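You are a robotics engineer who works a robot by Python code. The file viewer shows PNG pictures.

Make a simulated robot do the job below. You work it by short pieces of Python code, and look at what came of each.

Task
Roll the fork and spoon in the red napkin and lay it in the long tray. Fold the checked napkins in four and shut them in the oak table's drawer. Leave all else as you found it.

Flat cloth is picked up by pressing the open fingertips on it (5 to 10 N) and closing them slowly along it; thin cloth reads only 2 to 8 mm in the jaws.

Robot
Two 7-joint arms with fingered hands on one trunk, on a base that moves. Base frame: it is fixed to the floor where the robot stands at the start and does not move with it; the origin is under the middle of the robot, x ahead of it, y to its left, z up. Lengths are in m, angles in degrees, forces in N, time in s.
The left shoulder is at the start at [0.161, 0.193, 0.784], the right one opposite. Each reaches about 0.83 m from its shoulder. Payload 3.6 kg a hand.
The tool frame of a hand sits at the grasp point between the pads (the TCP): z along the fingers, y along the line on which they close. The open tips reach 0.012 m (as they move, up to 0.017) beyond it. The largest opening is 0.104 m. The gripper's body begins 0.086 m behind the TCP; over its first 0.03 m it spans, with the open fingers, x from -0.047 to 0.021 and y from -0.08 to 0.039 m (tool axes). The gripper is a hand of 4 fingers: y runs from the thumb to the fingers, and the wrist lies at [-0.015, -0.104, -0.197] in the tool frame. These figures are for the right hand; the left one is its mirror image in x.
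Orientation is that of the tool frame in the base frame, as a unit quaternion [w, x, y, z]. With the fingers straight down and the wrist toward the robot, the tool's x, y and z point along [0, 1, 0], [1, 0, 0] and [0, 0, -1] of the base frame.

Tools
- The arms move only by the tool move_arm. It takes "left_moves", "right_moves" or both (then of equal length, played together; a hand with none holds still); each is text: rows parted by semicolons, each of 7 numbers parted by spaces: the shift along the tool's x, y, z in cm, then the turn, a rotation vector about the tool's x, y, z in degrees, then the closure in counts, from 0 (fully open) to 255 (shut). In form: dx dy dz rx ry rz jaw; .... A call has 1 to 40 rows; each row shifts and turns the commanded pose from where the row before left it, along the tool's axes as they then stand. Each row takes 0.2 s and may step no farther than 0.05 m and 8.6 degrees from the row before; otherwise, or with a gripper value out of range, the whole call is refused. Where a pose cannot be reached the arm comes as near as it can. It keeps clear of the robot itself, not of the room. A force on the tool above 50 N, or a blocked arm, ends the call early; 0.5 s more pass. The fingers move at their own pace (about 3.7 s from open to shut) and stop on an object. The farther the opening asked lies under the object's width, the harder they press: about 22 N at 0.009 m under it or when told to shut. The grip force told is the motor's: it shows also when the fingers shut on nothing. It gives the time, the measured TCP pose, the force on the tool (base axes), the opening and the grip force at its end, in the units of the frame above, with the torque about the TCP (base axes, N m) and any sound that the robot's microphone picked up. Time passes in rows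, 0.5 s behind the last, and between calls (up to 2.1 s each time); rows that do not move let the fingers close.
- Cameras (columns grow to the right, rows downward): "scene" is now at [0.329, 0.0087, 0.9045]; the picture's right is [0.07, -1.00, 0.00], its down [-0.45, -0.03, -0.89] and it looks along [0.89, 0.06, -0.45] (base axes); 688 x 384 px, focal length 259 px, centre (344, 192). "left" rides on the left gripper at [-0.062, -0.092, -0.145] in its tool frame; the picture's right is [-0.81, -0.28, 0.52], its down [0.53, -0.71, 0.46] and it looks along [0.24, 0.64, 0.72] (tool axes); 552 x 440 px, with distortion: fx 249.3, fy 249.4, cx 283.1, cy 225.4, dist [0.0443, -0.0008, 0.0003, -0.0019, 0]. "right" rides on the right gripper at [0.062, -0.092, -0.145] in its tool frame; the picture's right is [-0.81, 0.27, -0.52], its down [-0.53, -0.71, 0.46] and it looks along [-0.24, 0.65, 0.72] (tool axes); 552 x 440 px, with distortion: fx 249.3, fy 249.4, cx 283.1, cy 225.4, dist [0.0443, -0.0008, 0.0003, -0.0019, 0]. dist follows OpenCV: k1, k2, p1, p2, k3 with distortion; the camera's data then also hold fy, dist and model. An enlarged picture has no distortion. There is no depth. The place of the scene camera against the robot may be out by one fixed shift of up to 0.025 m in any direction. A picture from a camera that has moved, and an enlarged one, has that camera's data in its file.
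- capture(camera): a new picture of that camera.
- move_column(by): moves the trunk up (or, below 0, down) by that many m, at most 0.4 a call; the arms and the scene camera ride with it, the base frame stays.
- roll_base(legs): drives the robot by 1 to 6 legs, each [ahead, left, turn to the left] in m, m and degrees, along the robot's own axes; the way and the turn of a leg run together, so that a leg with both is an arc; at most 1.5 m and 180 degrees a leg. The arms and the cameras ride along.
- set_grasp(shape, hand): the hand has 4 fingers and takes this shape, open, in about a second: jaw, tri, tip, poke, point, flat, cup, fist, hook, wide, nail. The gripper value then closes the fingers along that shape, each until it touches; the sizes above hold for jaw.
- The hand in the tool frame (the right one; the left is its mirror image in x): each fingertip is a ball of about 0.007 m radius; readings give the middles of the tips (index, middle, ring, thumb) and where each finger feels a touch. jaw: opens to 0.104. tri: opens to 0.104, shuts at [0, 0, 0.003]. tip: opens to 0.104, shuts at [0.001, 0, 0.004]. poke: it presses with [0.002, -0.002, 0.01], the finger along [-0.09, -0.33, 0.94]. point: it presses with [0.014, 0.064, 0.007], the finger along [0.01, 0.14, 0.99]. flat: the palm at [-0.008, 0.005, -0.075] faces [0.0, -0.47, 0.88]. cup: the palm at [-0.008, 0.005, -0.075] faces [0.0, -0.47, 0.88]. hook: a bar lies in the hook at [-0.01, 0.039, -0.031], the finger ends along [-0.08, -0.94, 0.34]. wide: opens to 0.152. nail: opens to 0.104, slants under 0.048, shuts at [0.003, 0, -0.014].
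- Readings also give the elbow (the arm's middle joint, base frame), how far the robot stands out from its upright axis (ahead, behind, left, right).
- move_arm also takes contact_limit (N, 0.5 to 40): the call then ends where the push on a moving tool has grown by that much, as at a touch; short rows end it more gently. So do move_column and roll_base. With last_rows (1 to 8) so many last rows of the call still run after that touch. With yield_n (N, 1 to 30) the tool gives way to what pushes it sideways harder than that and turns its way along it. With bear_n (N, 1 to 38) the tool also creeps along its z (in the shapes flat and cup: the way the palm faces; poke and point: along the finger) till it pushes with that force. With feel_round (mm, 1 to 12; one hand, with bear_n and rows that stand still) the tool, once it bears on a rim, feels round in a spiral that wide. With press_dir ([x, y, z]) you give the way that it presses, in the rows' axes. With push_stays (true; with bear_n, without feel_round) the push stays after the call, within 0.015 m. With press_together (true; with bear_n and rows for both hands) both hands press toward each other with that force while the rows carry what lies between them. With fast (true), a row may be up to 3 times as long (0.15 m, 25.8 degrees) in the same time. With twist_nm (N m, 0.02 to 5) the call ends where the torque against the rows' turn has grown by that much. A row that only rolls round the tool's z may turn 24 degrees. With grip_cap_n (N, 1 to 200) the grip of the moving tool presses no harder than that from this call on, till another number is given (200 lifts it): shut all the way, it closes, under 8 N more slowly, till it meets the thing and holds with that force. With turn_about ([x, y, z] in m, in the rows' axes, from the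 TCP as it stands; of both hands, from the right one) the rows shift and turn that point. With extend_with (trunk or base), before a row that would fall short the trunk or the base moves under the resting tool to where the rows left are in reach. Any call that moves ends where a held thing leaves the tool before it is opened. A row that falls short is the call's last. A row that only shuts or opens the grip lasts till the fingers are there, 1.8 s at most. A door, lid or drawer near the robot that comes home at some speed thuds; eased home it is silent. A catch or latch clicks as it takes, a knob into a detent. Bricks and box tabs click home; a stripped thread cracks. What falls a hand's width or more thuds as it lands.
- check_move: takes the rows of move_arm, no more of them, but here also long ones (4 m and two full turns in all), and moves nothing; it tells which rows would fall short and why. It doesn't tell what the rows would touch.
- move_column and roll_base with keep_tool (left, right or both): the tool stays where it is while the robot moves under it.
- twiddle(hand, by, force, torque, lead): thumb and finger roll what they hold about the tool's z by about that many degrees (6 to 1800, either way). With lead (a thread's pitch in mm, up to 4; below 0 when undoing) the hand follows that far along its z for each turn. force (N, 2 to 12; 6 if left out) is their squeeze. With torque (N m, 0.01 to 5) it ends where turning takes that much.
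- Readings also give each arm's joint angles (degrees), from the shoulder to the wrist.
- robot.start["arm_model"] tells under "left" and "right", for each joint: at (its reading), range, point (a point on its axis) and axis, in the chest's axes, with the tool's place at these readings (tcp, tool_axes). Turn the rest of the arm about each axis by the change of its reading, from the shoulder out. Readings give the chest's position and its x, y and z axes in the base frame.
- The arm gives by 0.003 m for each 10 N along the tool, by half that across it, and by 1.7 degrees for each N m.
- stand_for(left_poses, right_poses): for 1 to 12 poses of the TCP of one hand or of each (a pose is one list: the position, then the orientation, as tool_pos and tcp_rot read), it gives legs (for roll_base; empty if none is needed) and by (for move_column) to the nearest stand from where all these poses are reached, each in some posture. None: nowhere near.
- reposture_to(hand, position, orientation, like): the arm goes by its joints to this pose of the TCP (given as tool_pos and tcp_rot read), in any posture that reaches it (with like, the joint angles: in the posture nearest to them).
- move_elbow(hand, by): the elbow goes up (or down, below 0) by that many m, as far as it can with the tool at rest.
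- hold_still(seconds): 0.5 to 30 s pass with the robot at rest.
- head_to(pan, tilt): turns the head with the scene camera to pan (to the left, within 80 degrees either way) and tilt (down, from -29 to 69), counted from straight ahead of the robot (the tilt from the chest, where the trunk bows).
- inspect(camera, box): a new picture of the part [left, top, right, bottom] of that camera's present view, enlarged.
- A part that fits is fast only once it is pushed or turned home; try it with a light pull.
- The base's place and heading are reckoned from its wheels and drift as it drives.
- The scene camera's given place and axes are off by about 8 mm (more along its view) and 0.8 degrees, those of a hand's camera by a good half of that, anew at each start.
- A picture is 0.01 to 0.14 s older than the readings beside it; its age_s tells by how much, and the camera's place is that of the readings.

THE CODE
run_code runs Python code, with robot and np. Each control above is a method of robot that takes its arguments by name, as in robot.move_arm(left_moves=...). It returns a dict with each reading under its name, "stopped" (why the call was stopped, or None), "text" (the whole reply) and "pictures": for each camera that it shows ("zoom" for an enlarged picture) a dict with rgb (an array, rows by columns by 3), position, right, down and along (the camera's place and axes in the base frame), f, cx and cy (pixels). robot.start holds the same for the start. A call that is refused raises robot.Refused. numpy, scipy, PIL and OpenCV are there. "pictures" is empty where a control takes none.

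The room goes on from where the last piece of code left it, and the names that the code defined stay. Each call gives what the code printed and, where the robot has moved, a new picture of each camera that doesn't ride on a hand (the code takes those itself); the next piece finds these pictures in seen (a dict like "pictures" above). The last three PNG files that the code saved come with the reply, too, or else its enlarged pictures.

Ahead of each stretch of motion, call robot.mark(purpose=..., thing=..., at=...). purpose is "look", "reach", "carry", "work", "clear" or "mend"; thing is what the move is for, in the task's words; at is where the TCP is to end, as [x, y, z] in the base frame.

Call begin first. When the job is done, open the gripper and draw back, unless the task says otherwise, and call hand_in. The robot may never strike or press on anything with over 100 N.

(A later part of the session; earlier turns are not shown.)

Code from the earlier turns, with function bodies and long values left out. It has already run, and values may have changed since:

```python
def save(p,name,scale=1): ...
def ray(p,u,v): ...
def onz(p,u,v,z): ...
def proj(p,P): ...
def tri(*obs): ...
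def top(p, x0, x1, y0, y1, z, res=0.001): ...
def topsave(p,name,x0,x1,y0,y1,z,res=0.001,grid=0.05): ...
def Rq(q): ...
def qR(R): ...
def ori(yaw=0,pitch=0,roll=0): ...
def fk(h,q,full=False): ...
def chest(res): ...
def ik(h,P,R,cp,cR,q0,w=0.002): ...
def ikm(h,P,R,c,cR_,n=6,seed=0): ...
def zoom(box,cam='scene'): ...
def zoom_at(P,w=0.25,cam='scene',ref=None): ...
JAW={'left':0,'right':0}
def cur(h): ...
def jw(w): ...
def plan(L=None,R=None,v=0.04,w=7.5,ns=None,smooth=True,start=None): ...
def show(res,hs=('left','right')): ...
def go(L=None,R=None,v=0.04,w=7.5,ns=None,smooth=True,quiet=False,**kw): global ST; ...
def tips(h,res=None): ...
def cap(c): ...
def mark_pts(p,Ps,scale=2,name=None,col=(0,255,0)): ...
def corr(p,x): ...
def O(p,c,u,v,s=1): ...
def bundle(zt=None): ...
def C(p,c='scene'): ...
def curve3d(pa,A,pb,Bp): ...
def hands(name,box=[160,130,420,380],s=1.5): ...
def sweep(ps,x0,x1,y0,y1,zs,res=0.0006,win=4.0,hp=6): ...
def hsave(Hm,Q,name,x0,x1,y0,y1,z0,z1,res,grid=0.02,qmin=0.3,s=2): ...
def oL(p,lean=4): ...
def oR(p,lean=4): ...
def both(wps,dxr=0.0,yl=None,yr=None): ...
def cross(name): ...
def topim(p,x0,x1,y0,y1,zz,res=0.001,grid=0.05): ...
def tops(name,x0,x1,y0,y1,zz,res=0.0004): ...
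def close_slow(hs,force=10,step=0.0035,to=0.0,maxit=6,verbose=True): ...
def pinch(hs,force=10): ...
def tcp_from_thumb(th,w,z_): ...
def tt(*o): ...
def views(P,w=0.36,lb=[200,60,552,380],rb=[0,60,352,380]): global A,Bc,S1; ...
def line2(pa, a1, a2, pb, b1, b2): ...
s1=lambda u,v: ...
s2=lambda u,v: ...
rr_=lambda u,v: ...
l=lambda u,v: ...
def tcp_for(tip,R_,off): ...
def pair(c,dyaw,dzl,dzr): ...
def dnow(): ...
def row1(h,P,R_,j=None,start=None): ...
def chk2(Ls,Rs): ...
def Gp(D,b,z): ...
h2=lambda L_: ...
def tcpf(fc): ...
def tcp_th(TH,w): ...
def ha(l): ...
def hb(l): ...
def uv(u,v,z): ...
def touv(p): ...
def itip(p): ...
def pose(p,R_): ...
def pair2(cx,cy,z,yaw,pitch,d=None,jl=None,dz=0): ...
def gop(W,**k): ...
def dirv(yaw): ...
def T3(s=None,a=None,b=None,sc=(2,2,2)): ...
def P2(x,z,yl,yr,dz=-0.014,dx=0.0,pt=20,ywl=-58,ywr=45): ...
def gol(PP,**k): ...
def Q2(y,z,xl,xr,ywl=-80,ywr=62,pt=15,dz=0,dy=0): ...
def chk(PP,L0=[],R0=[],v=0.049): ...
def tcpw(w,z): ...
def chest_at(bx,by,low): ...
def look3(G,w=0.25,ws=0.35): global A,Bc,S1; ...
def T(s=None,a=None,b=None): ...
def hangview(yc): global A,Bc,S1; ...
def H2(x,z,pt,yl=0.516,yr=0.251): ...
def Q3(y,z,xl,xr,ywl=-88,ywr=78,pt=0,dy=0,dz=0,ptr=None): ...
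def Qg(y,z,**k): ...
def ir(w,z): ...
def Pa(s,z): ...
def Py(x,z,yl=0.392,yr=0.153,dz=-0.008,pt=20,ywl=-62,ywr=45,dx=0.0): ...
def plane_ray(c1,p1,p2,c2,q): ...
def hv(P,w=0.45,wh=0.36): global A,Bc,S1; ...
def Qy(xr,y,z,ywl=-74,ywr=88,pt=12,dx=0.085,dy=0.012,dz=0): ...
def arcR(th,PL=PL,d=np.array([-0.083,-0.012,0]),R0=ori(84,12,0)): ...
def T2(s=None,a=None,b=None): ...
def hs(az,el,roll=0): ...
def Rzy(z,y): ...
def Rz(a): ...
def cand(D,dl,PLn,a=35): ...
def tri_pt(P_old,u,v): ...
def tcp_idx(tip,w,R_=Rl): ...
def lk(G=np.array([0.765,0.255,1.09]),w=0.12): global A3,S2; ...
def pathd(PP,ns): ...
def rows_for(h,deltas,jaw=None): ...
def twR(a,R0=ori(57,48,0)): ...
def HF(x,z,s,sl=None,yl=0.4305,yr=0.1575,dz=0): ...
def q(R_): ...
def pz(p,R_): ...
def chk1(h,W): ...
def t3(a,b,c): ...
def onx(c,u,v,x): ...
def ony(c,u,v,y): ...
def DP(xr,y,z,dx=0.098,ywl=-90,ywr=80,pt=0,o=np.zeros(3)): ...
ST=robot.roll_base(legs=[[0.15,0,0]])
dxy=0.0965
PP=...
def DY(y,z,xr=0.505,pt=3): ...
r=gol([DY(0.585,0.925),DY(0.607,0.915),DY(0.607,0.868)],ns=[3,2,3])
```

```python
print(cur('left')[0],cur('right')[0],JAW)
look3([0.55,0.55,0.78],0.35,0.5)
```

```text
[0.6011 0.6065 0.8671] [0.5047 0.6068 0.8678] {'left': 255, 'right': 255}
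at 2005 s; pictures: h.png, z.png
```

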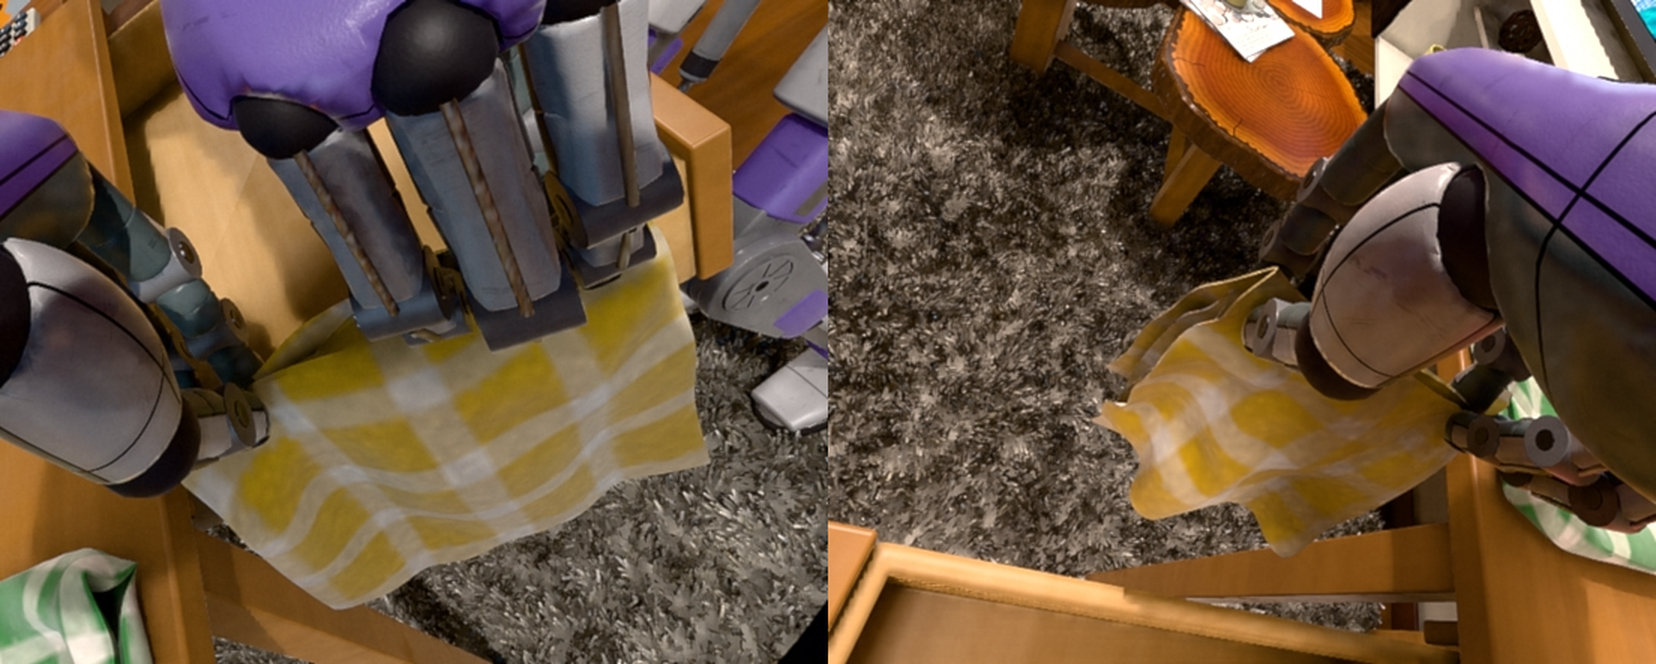

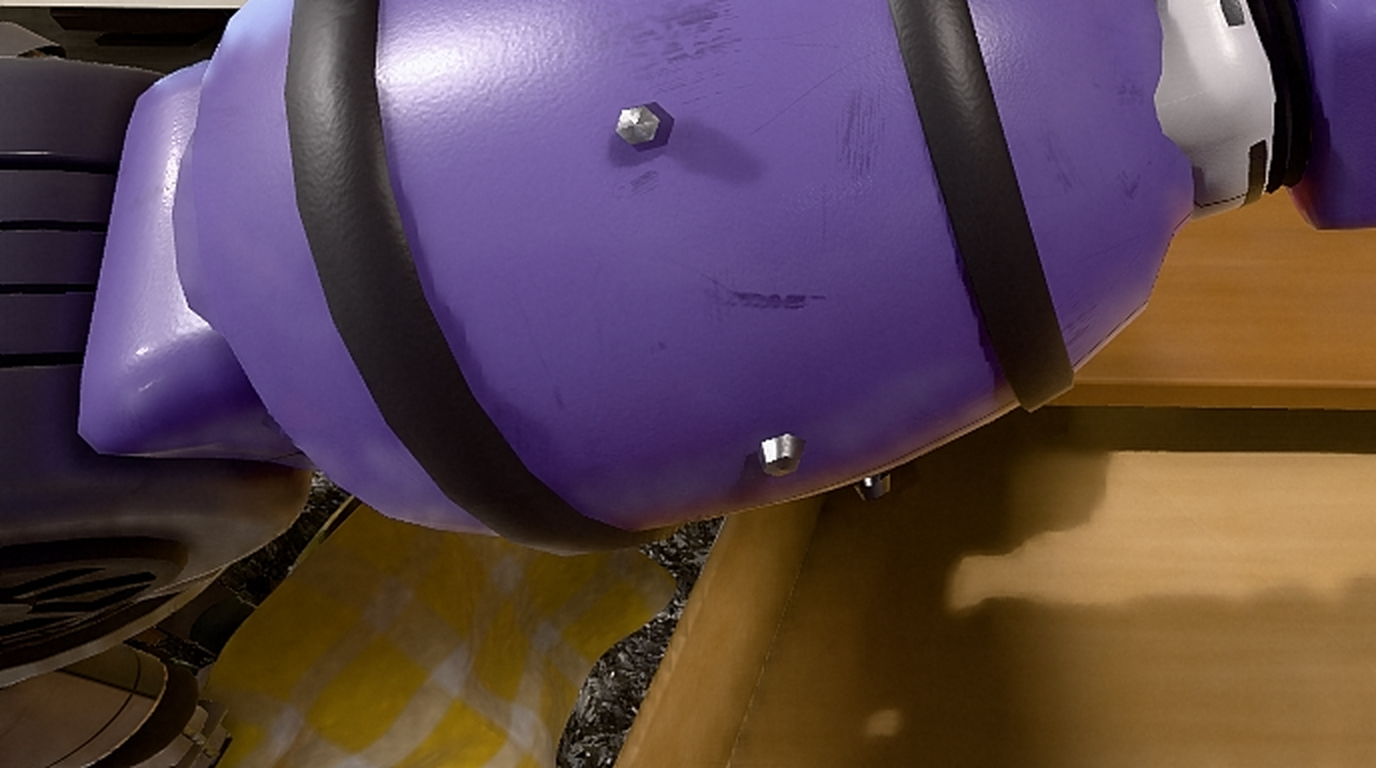

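```python
robot.mark(purpose='carry',thing='yellow checked napkin',at=[0.505,0.36,0.712])
PP=[DY(0.54,0.862),DY(0.51,0.853),DY(0.45,0.815)]
print(chk(PP+[DY(0.39,0.735),DY(0.36,0.712),DY(0.25,0.705),DY(0.15,0.705)]))
r=gol(PP,ns=[3,2,3])
print(ST['left_elbow'],ST['right_elbow'])
hv([0.55,0.49,0.78],0.45,0.36)
```

```text
every row is in reach
t 2007.1 stopped: None
left [0.6013, 0.4503, 0.8147] ypr [-88.    3.9  -0.2] F [0.5, 0.2, 0.6] w 0.0035 g 20.2 q [64, 51, -24, 120, 93, -85, -41]
right [0.505, 0.4497, 0.8149] ypr [82.3  3.   0.3] F [0.1, -0.8, -0.3] w 0.0052 g 19.8 q [119, 15, -97, 126, 56, -53, 40]
  > left joints allow a turn about the tool's z of: [160.0, -60.0]
  > right joints allow a turn about the tool's z of: [120.0, -100.0]
  > stops so far: 1, the hardest at 62 N
[0.396, 0.726, 0.894] [0.593, 0.059, 1.028]
at 2008 s; pictures: scene, z.png, h.png
```

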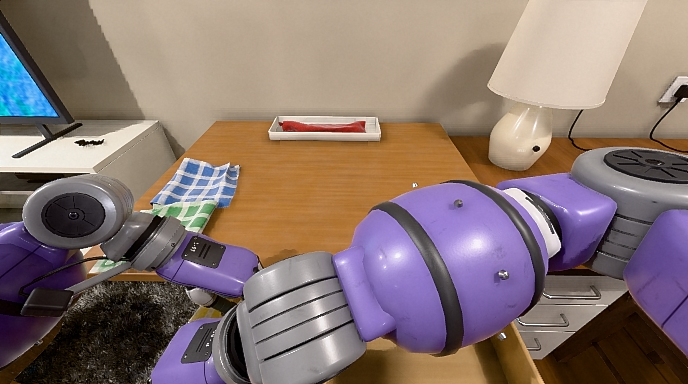

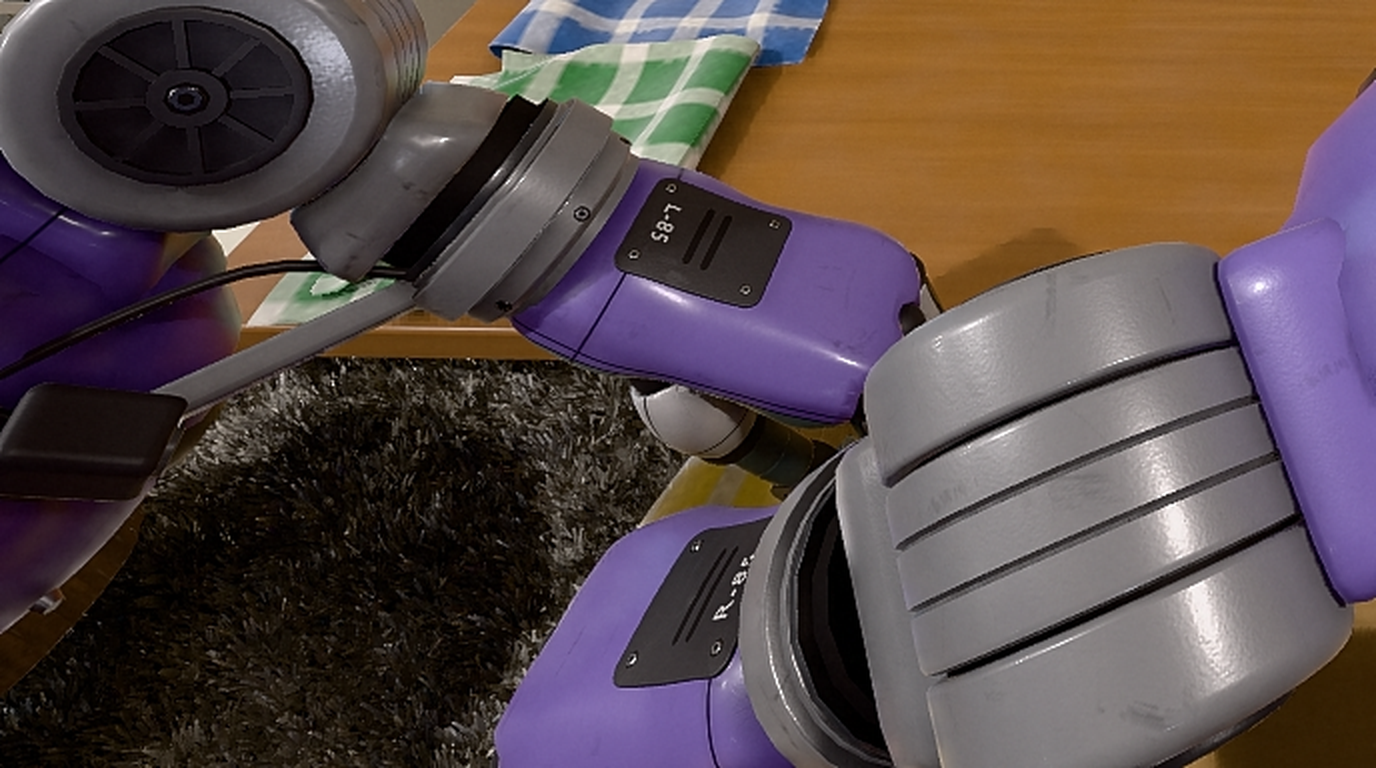

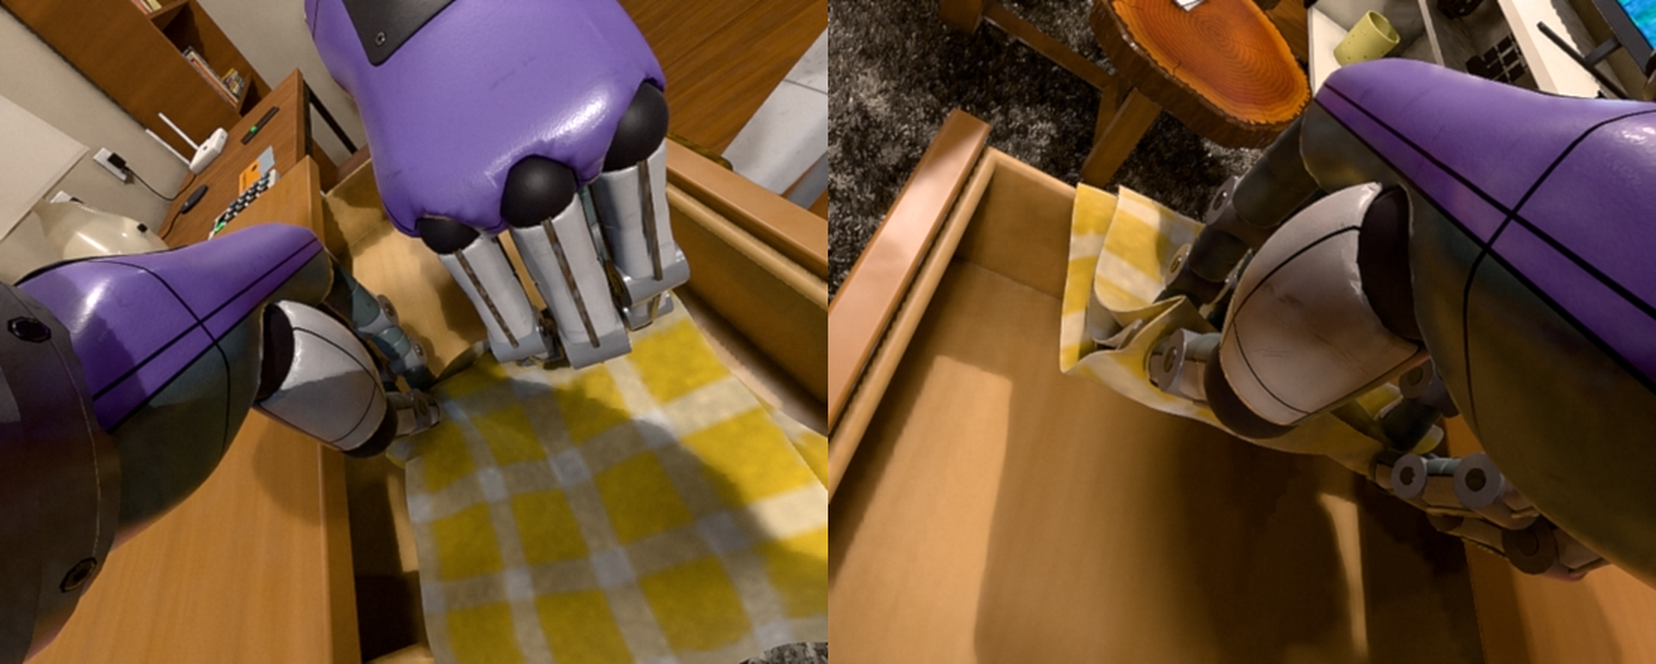

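```python
ST=robot.move_elbow(hand='left',by=0.12); show(ST,['left','right']); print(ST['left_elbow'],ST['right_elbow'])
PP=[DY(0.39,0.74),DY(0.36,0.716)]
print(chk(PP+[DY(0.25,0.705),DY(0.15,0.705)]))
```

```text
t 2011.2 stopped: None
left [0.6016, 0.4504, 0.8152] ypr [-88.1   4.    0. ] F [0.6, 0.3, 0.4] w 0.0035 g 19.9 q [101, 68, -74, 121, 108, -58, -46]
right [0.5051, 0.45, 0.8155] ypr [82.3  2.9  0.3] F [0.2, -1.1, 0.1] w 0.0052 g 20.3 q [119, 15, -97, 126, 57, -54, 40]
  > stops so far: 1, the hardest at 62 N
[0.406, 0.771, 1.012] [0.594, 0.06, 1.029]
every row is in reach
at 2011 s; pictures: scene
```

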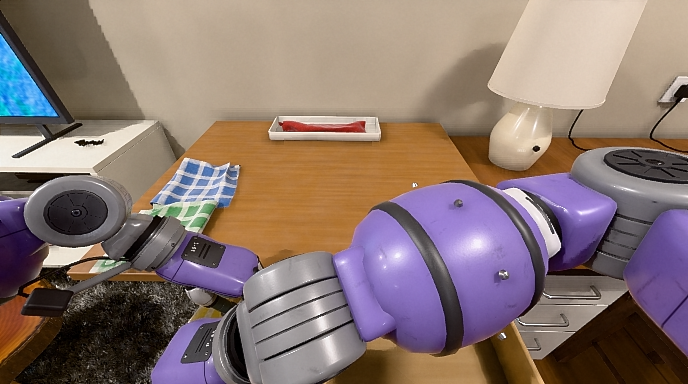

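```python
r=gol([DY(0.39,0.745),DY(0.355,0.718)],ns=[5,3])
print(ST['left_elbow'],ST['right_elbow'])
hv([0.55,0.42,0.70],0.45,0.40)
```

```text
t 2015.6 stopped: None
left [0.6017, 0.3551, 0.7173] ypr [-88.    3.9  -0.1] F [0.1, 0.5, 0.8] w 0.0035 g 20.2 q [94, 51, -82, 116, 87, -47, -34]
right [0.5049, 0.3552, 0.7178] ypr [81.8  3.1  0.2] F [0.3, -1.0, 0.3] w 0.005 g 20.1 q [109, 33, -109, 132, 40, -44, 34]
  > left joints allow a turn about the tool's z of: [180.0, -80.0]
  > right joints allow a turn about the tool's z of: [80.0, -20.0]
  > stops so far: 1, the hardest at 62 N
[0.464, 0.717, 0.952] [0.551, -0.038, 0.976]
at 2016 s; pictures: scene, z.png, h.png
```

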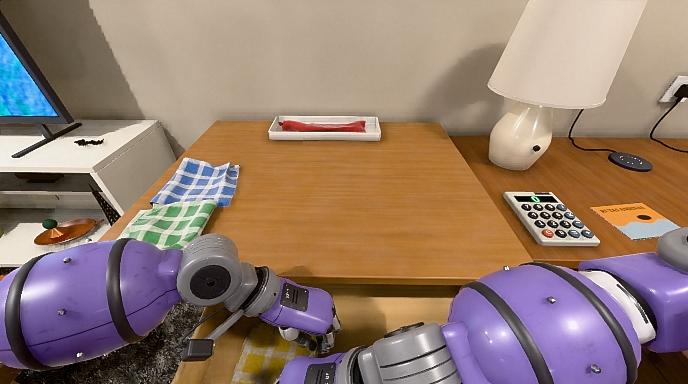

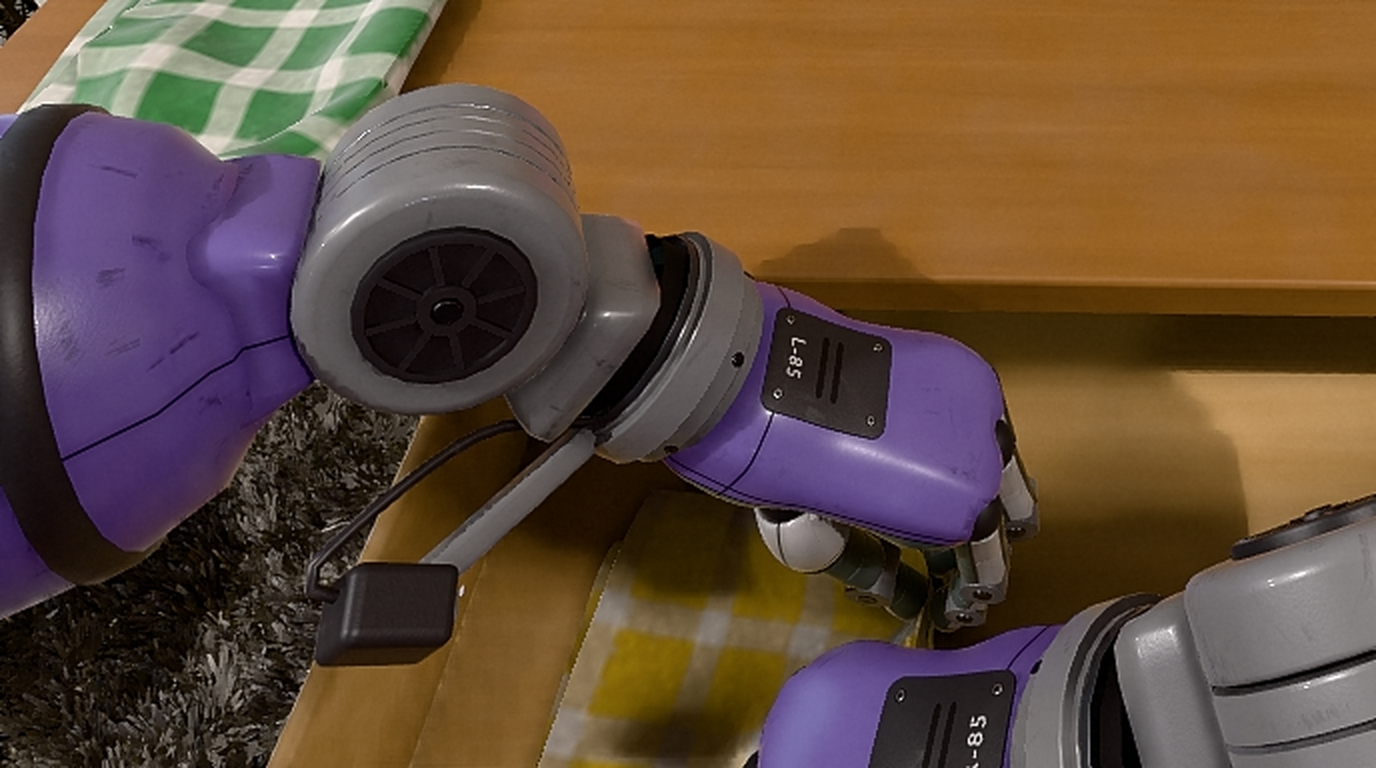

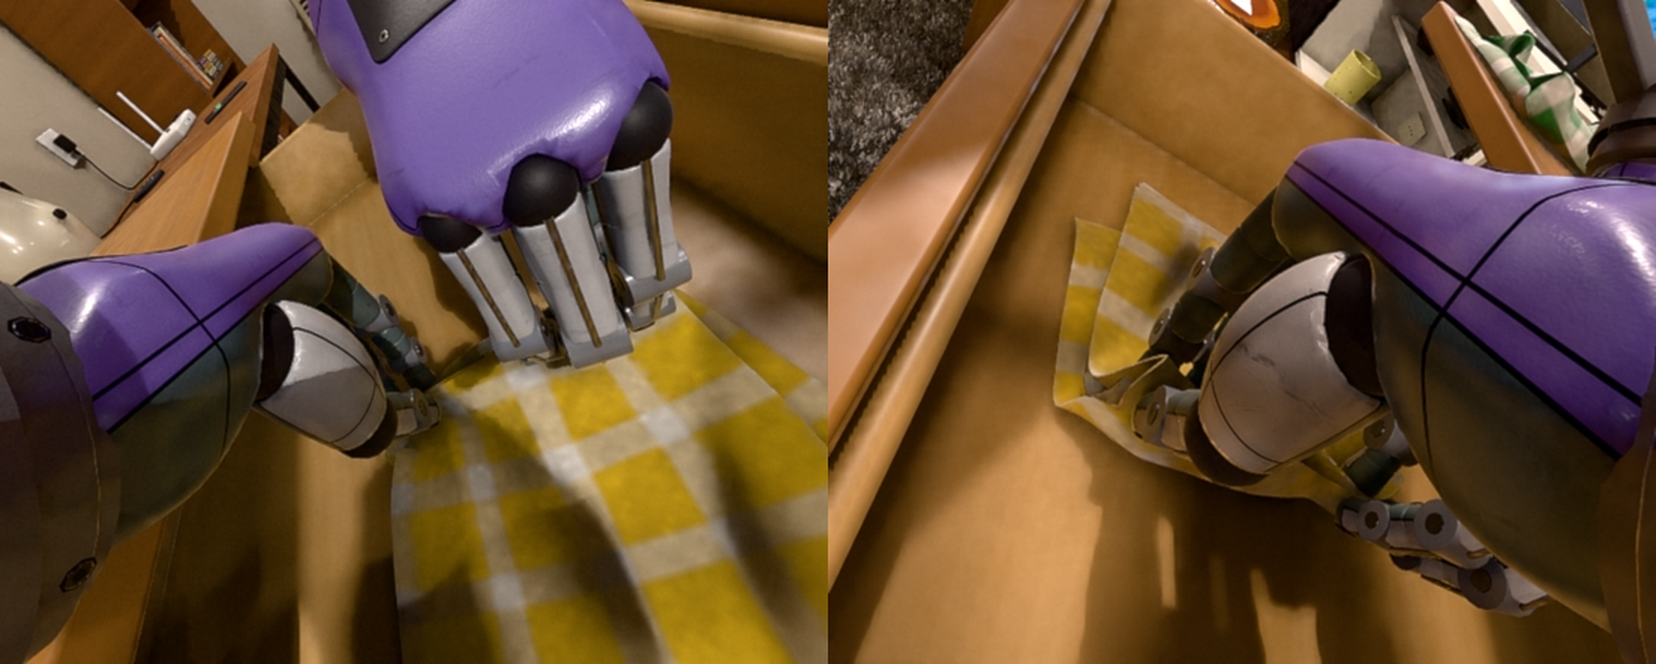

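```python
for yy in (0.13,0.15,0.17):
    print(yy,chk([DY(0.25,0.712),DY(yy,0.706),DY(yy,0.73),DY(yy+0.01,0.76),DY(yy+0.06,0.80),DY(0.35,0.86)]))
print(tips('left'),tips('right'))
m=robot.start['arm_model']['right']
print([ (j['range']) for j in m['joints']] if 'joints' in m else m.keys())
```

```text
0.13 right hand would fall short: row 5, 6 (row 5: joint 4 at its end (1 is at the shoulder); short by 0.03 m and 0.0 degrees; another posture of the arm reaches the last pose; with extend_with the robot looks for a place from which the rows are in reach)
0.15 right hand would fall short: row 5, 6 (row 5: joint 4 at its end (1 is at the shoulder); short by 0.039 m and 0.0 degrees; another posture of the arm reaches the last pose; with extend_with the robot looks for a place from which the rows are in reach)
0.17 right hand would fall short: row 5, 6 (row 5: joint 4 at its end (1 is at the shoulder); short by 0.043 m and 0.0 degrees; another posture of the arm reaches the last pose; with extend_with the robot looks for a place from which the rows are in reach)
[[0.5953 0.3448 0.7148]
 [0.6133 0.3482 0.7149]
 [0.6292 0.3514 0.7173]
 [0.5979 0.3592 0.7162]] [[0.5004 0.3667 0.7141]
 [0.5175 0.3632 0.715 ]
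 [0.5336 0.3575 0.7173]
 [0.504  0.35   0.7168]]
dict_keys(['at', 'range', 'point', 'axis', 'slides', 'tcp', 'tool_axes'])
at 2016 s; pictures: scene
```

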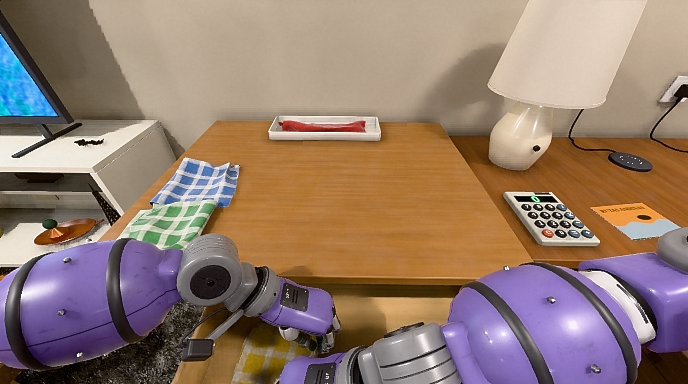

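```python
robot.mark(purpose='carry',thing='yellow checked napkin',at=[0.505,0.135,0.706])
r=gol([DY(0.27,0.714),DY(0.165,0.712)],ns=[4,5])
print(ST['left_elbow'],ST['right_elbow'])
hv([0.55,0.16,0.70],0.45,0.40)
```

```text
t 2017.9 stopped: None
left [0.6014, 0.1655, 0.7115] ypr [-88.1   3.8   0.3] F [0.1, 0.3, 0.7] w 0.0034 g 20.2 q [95, 18, -86, 102, 67, -50, -9]
right [0.5049, 0.1647, 0.7114] ypr [81.7  3.2 -0.2] F [0.3, -0.9, 0.5] w 0.005 g 20.1 q [122, 73, -127, 137, 72, -26, -20]
  > left joints allow a turn about the tool's z of: [160.0, -80.0]
  > right joints allow a turn about the tool's z of: [0.0, -100.0]
  > stops so far: 1, the hardest at 62 N
[0.543, 0.564, 0.913] [0.401, -0.186, 1.0389]
at 2019 s; pictures: scene, z.png, h.png
```

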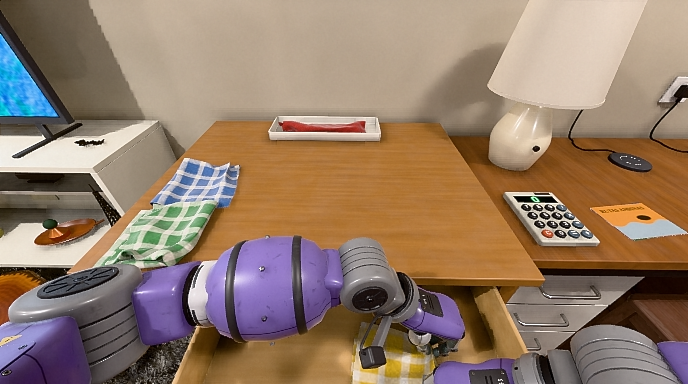

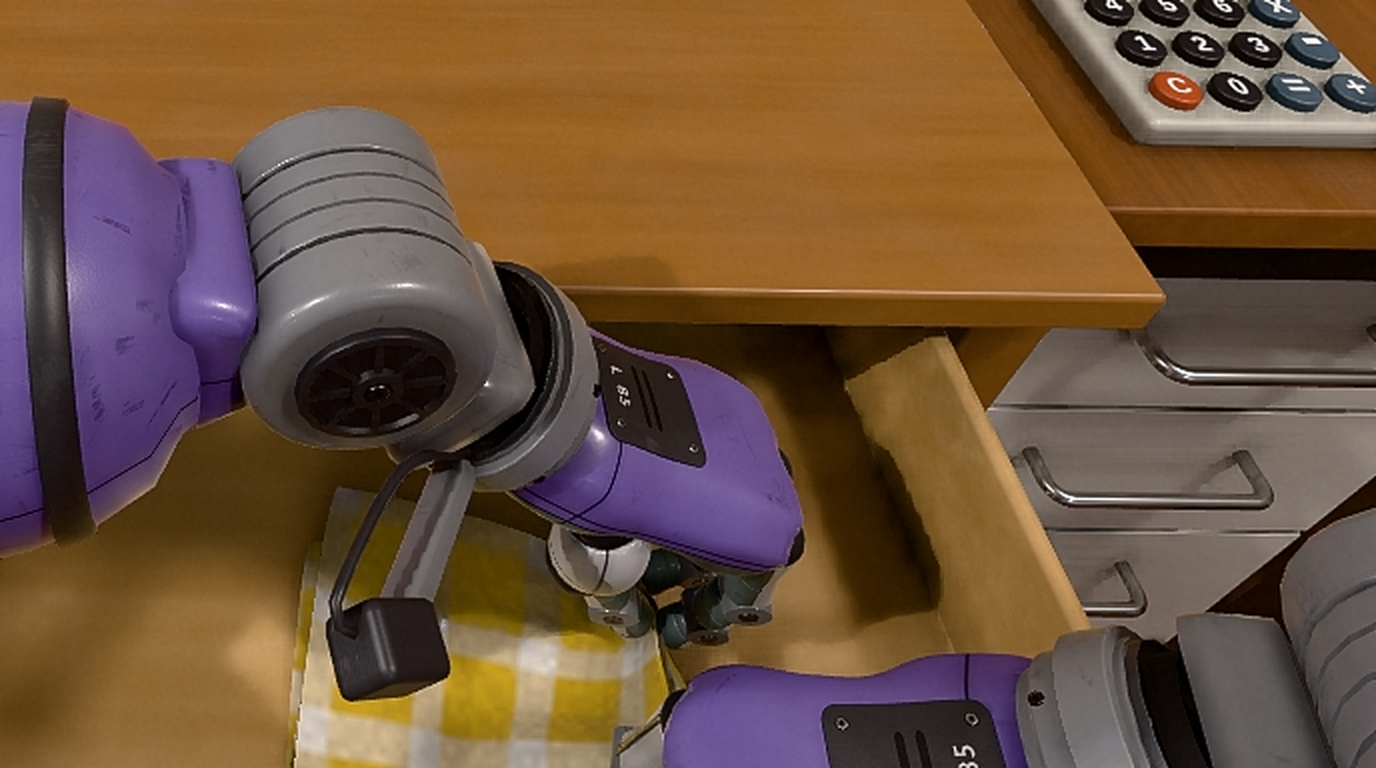

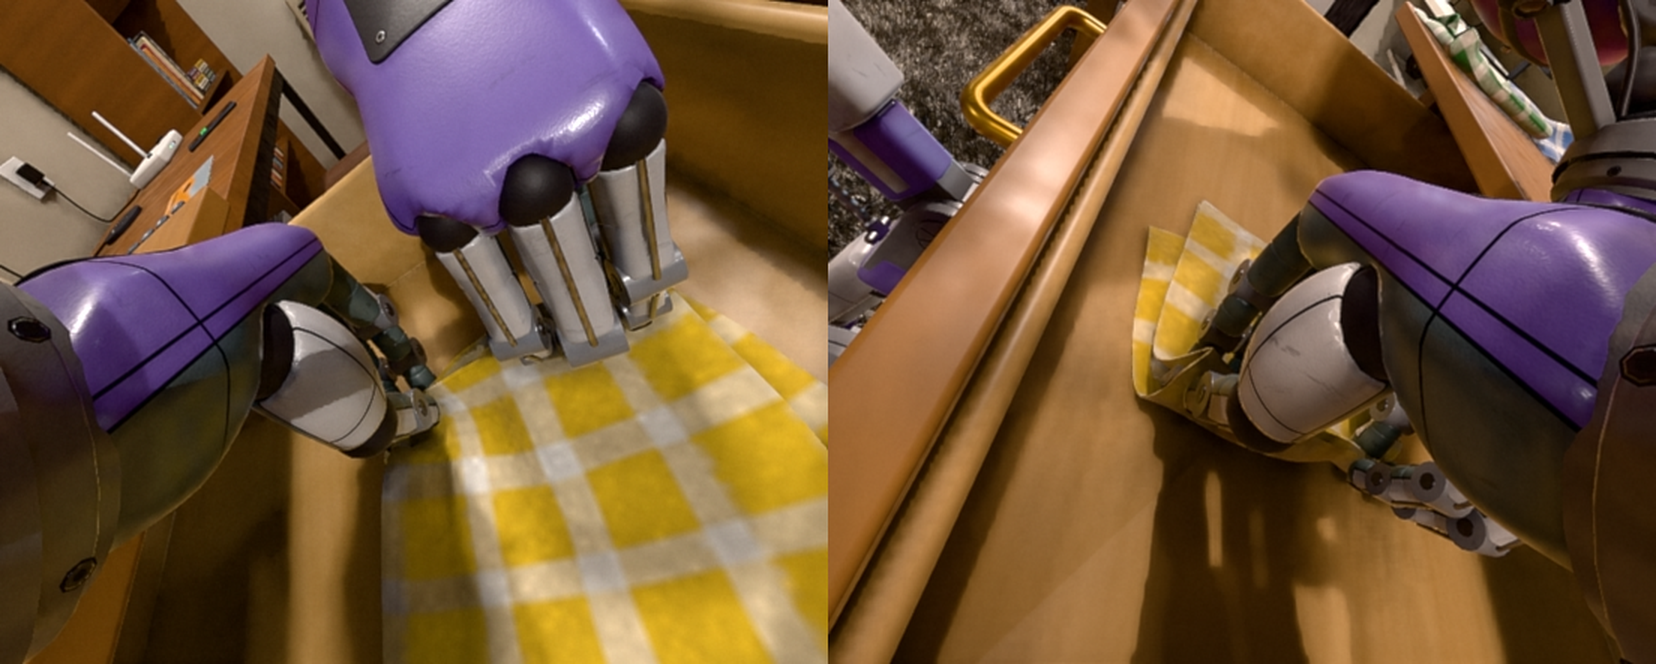

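```python
r=gol([DY(0.135,0.708),DY(0.13,0.702)],ns=[3,2],contact_limit=4)
print(ST['left_elbow'],ST['right_elbow'])
hv([0.55,0.14,0.70],0.40,0.30)
```

```text
t 2023.5 stopped: stopped in row 5 (left hand): the force on the tool changed by as much as was asked; the commanded pose now lies on the row's line, as far along as the tool got
left [0.6015, 0.1302, 0.7067] ypr [-88.    3.9  -0.2] F [0.0, 0.6, 2.6] w 0.0035 g 19.9 q [94, 12, -86, 96, 66, -50, -8]
right [0.5059, 0.132, 0.7068] ypr [82.1  2.8  0.1] F [0.6, -0.8, 2.0] w 0.005 g 20.2 q [119, 80, -123, 134, 86, -28, -38]
  > left joints allow a turn about the tool's z of: [100.0, -80.0]
  > right joints allow a turn about the tool's z of: [10.0, -100.0]
  > stops so far: 1, the hardest at 62 N
  > stopped in row 5 (left hand): the force on the tool changed by as much as was asked; the commanded pose now lies on the row's line, as far along as the tool got
[0.547, 0.53, 0.907] [0.37, -0.196, 1.039]
at 2024 s; pictures: scene, z.png, h.png
```

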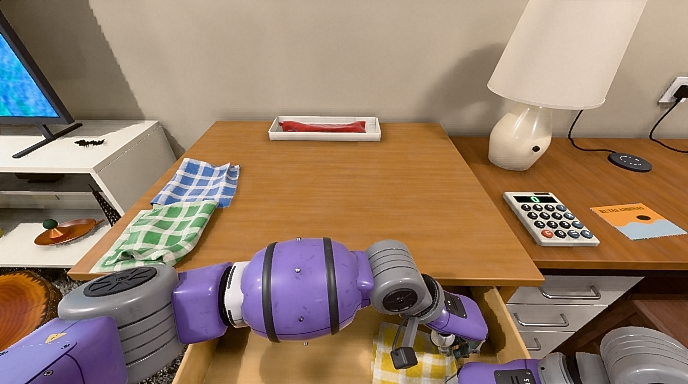

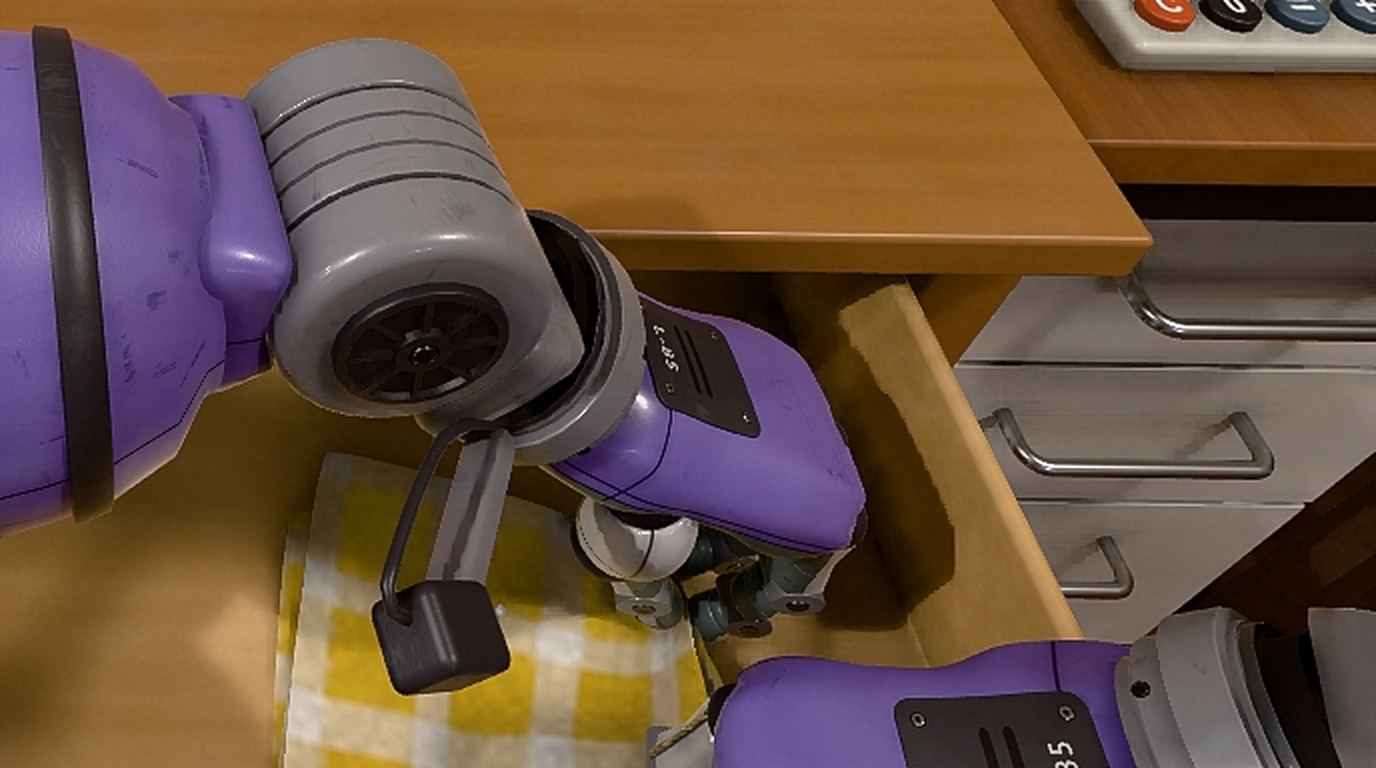

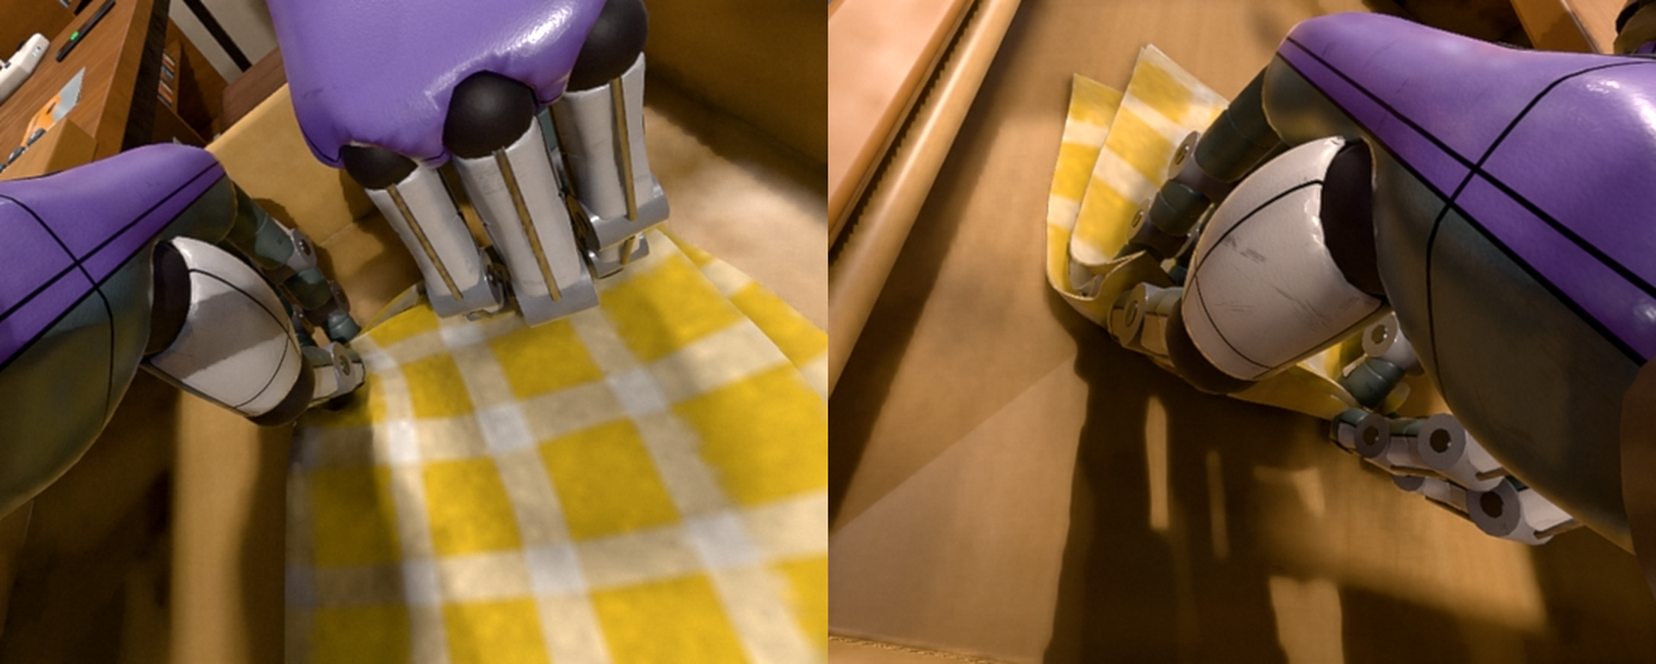

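```python
robot.mark(purpose='clear',thing='yellow checked napkin',at=[0.505,0.135,0.755])
def J(P,j): return tuple((p[0],p[1],j) for p in P)
j=jw(0.028)
r=gol([J(DY(0.128,0.711),jw(0.012)),J(DY(0.123,0.713),j),J(DY(0.123,0.715),j),J(DY(0.126,0.735),j),J(DY(0.135,0.755),j)],ns=[2,3,2,3,2])
print(ST['left_elbow'],ST['right_elbow'])
hv([0.55,0.17,0.70],0.40,0.34)
```

```text
t 2027.0 stopped: None
left [0.6022, 0.136, 0.7537] ypr [-88.2   4.4  -0.2] F [0.2, 0.2, 0.4] w 0.0281 g 0.0 q [98, 13, -82, 101, 68, -54, -6]
right [0.504, 0.1345, 0.7543] ypr [82.2  2.9 -0.1] F [0.3, -1.2, 0.0] w 0.0266 g 0.1 q [123, 84, -118, 140, 90, -36, -36]
  > left joints allow a turn about the tool's z of: [110.0, -80.0]
  > right joints allow a turn about the tool's z of: [10.0, -110.0]
  > stops so far: 1, the hardest at 62 N
[0.556, 0.539, 0.926] [0.347, -0.202, 1.048]
at 2027 s; pictures: scene, z.png, h.png
```

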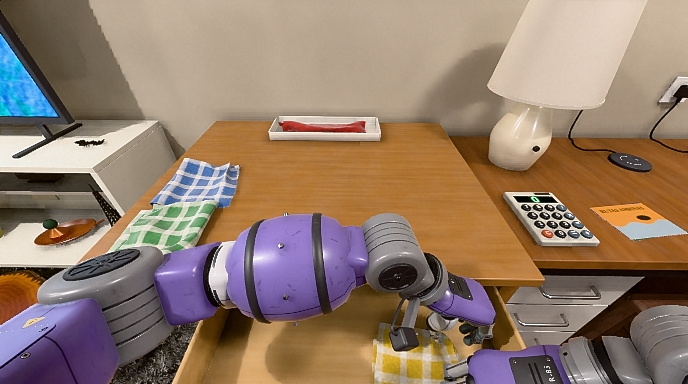

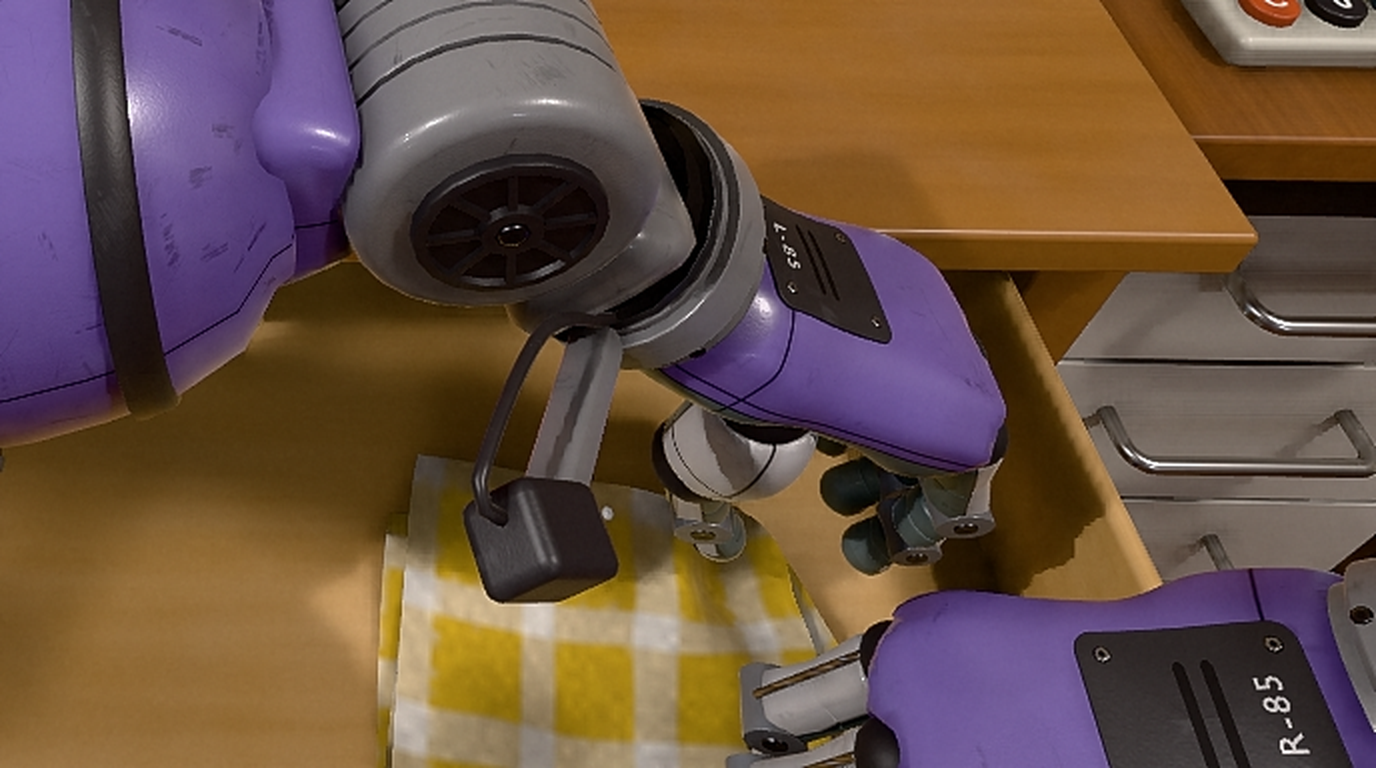

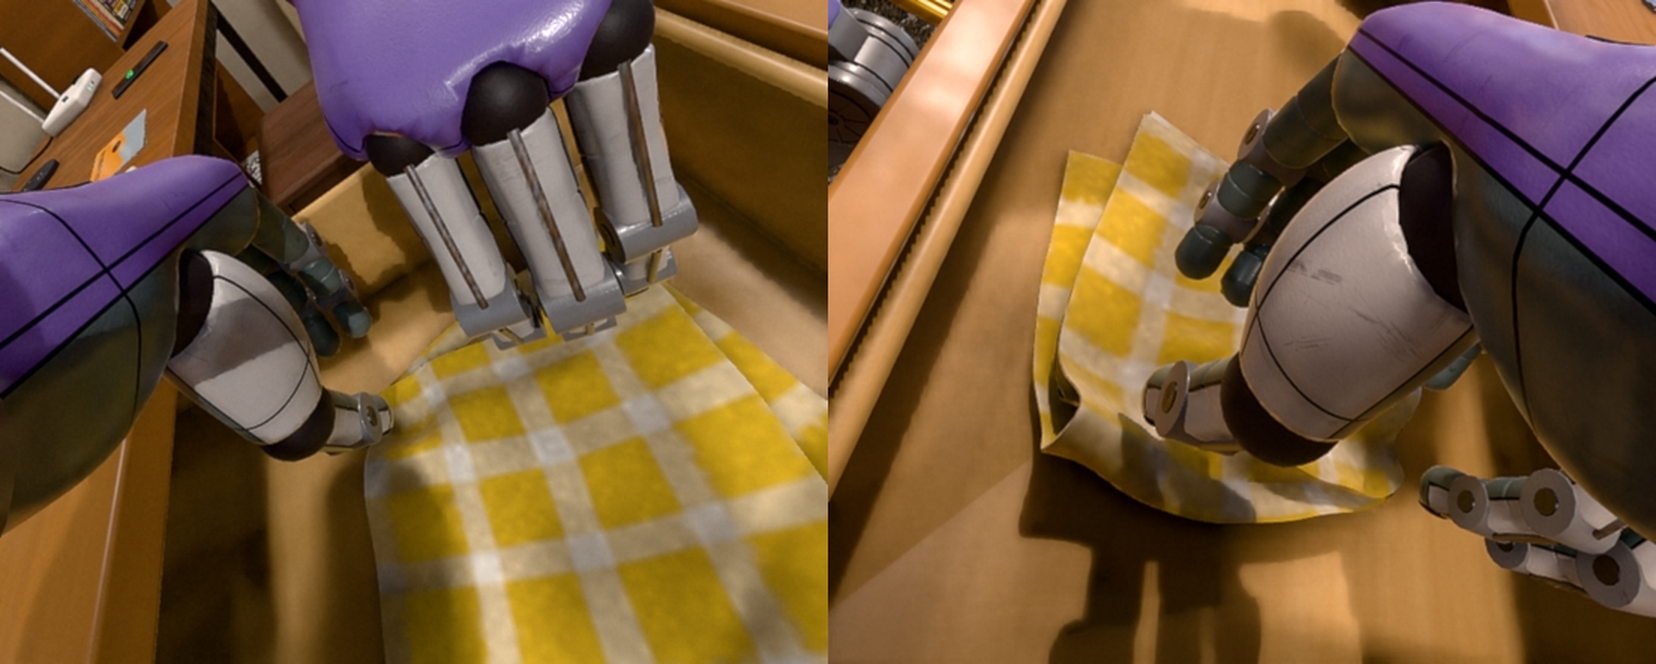

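```python
robot.mark(purpose='reach',thing='green checked napkin',at=[0.713,0.59,0.87])
j=jw(0.05)
RL,RR=ori(-89,1,0),ori(82,0,0)
PP=[(((0.612,0.17,0.80),None,None),((0.525,0.14,0.765),None,None)),
    (((0.648,0.28,0.86),None,None),((0.565,0.20,0.81),None,None)),
    (((0.74,0.45,0.88),RL,j),((0.645,0.42,0.87),RR,j)),
    (((0.81,0.575,0.88),RL,j),((0.713,0.575,0.88),RR,j))]
print(chk(PP))
r=gol(PP,ns=[3,3,6,5])
print(ST['left_elbow'],ST['right_elbow'])
hv([0.76,0.64,0.81],0.40,0.32)
```

```text
every row is in reach
t 2031.3 stopped: None
left [0.8074, 0.5757, 0.8817] ypr [-88.9   1.3   0.1] F [0.2, 0.3, 0.3] w 0.0491 g 0.0 q [116, 38, -63, 45, 108, -96, -81]
right [0.7127, 0.5754, 0.8808] ypr [82.   0.1  0.2] F [0.1, -0.8, -0.1] w 0.0497 g 0.0 q [128, -14, -91, 53, 104, -54, -17]
  > left joints allow a turn about the tool's z of: [10.0, -70.0]
  > right joints allow a turn about the tool's z of: [50.0, -10.0]
  > stops so far: 1, the hardest at 62 N
[0.534, 0.668, 1.036] [0.579, 0.214, 1.076]
at 2031 s; pictures: scene, z.png, h.png
```

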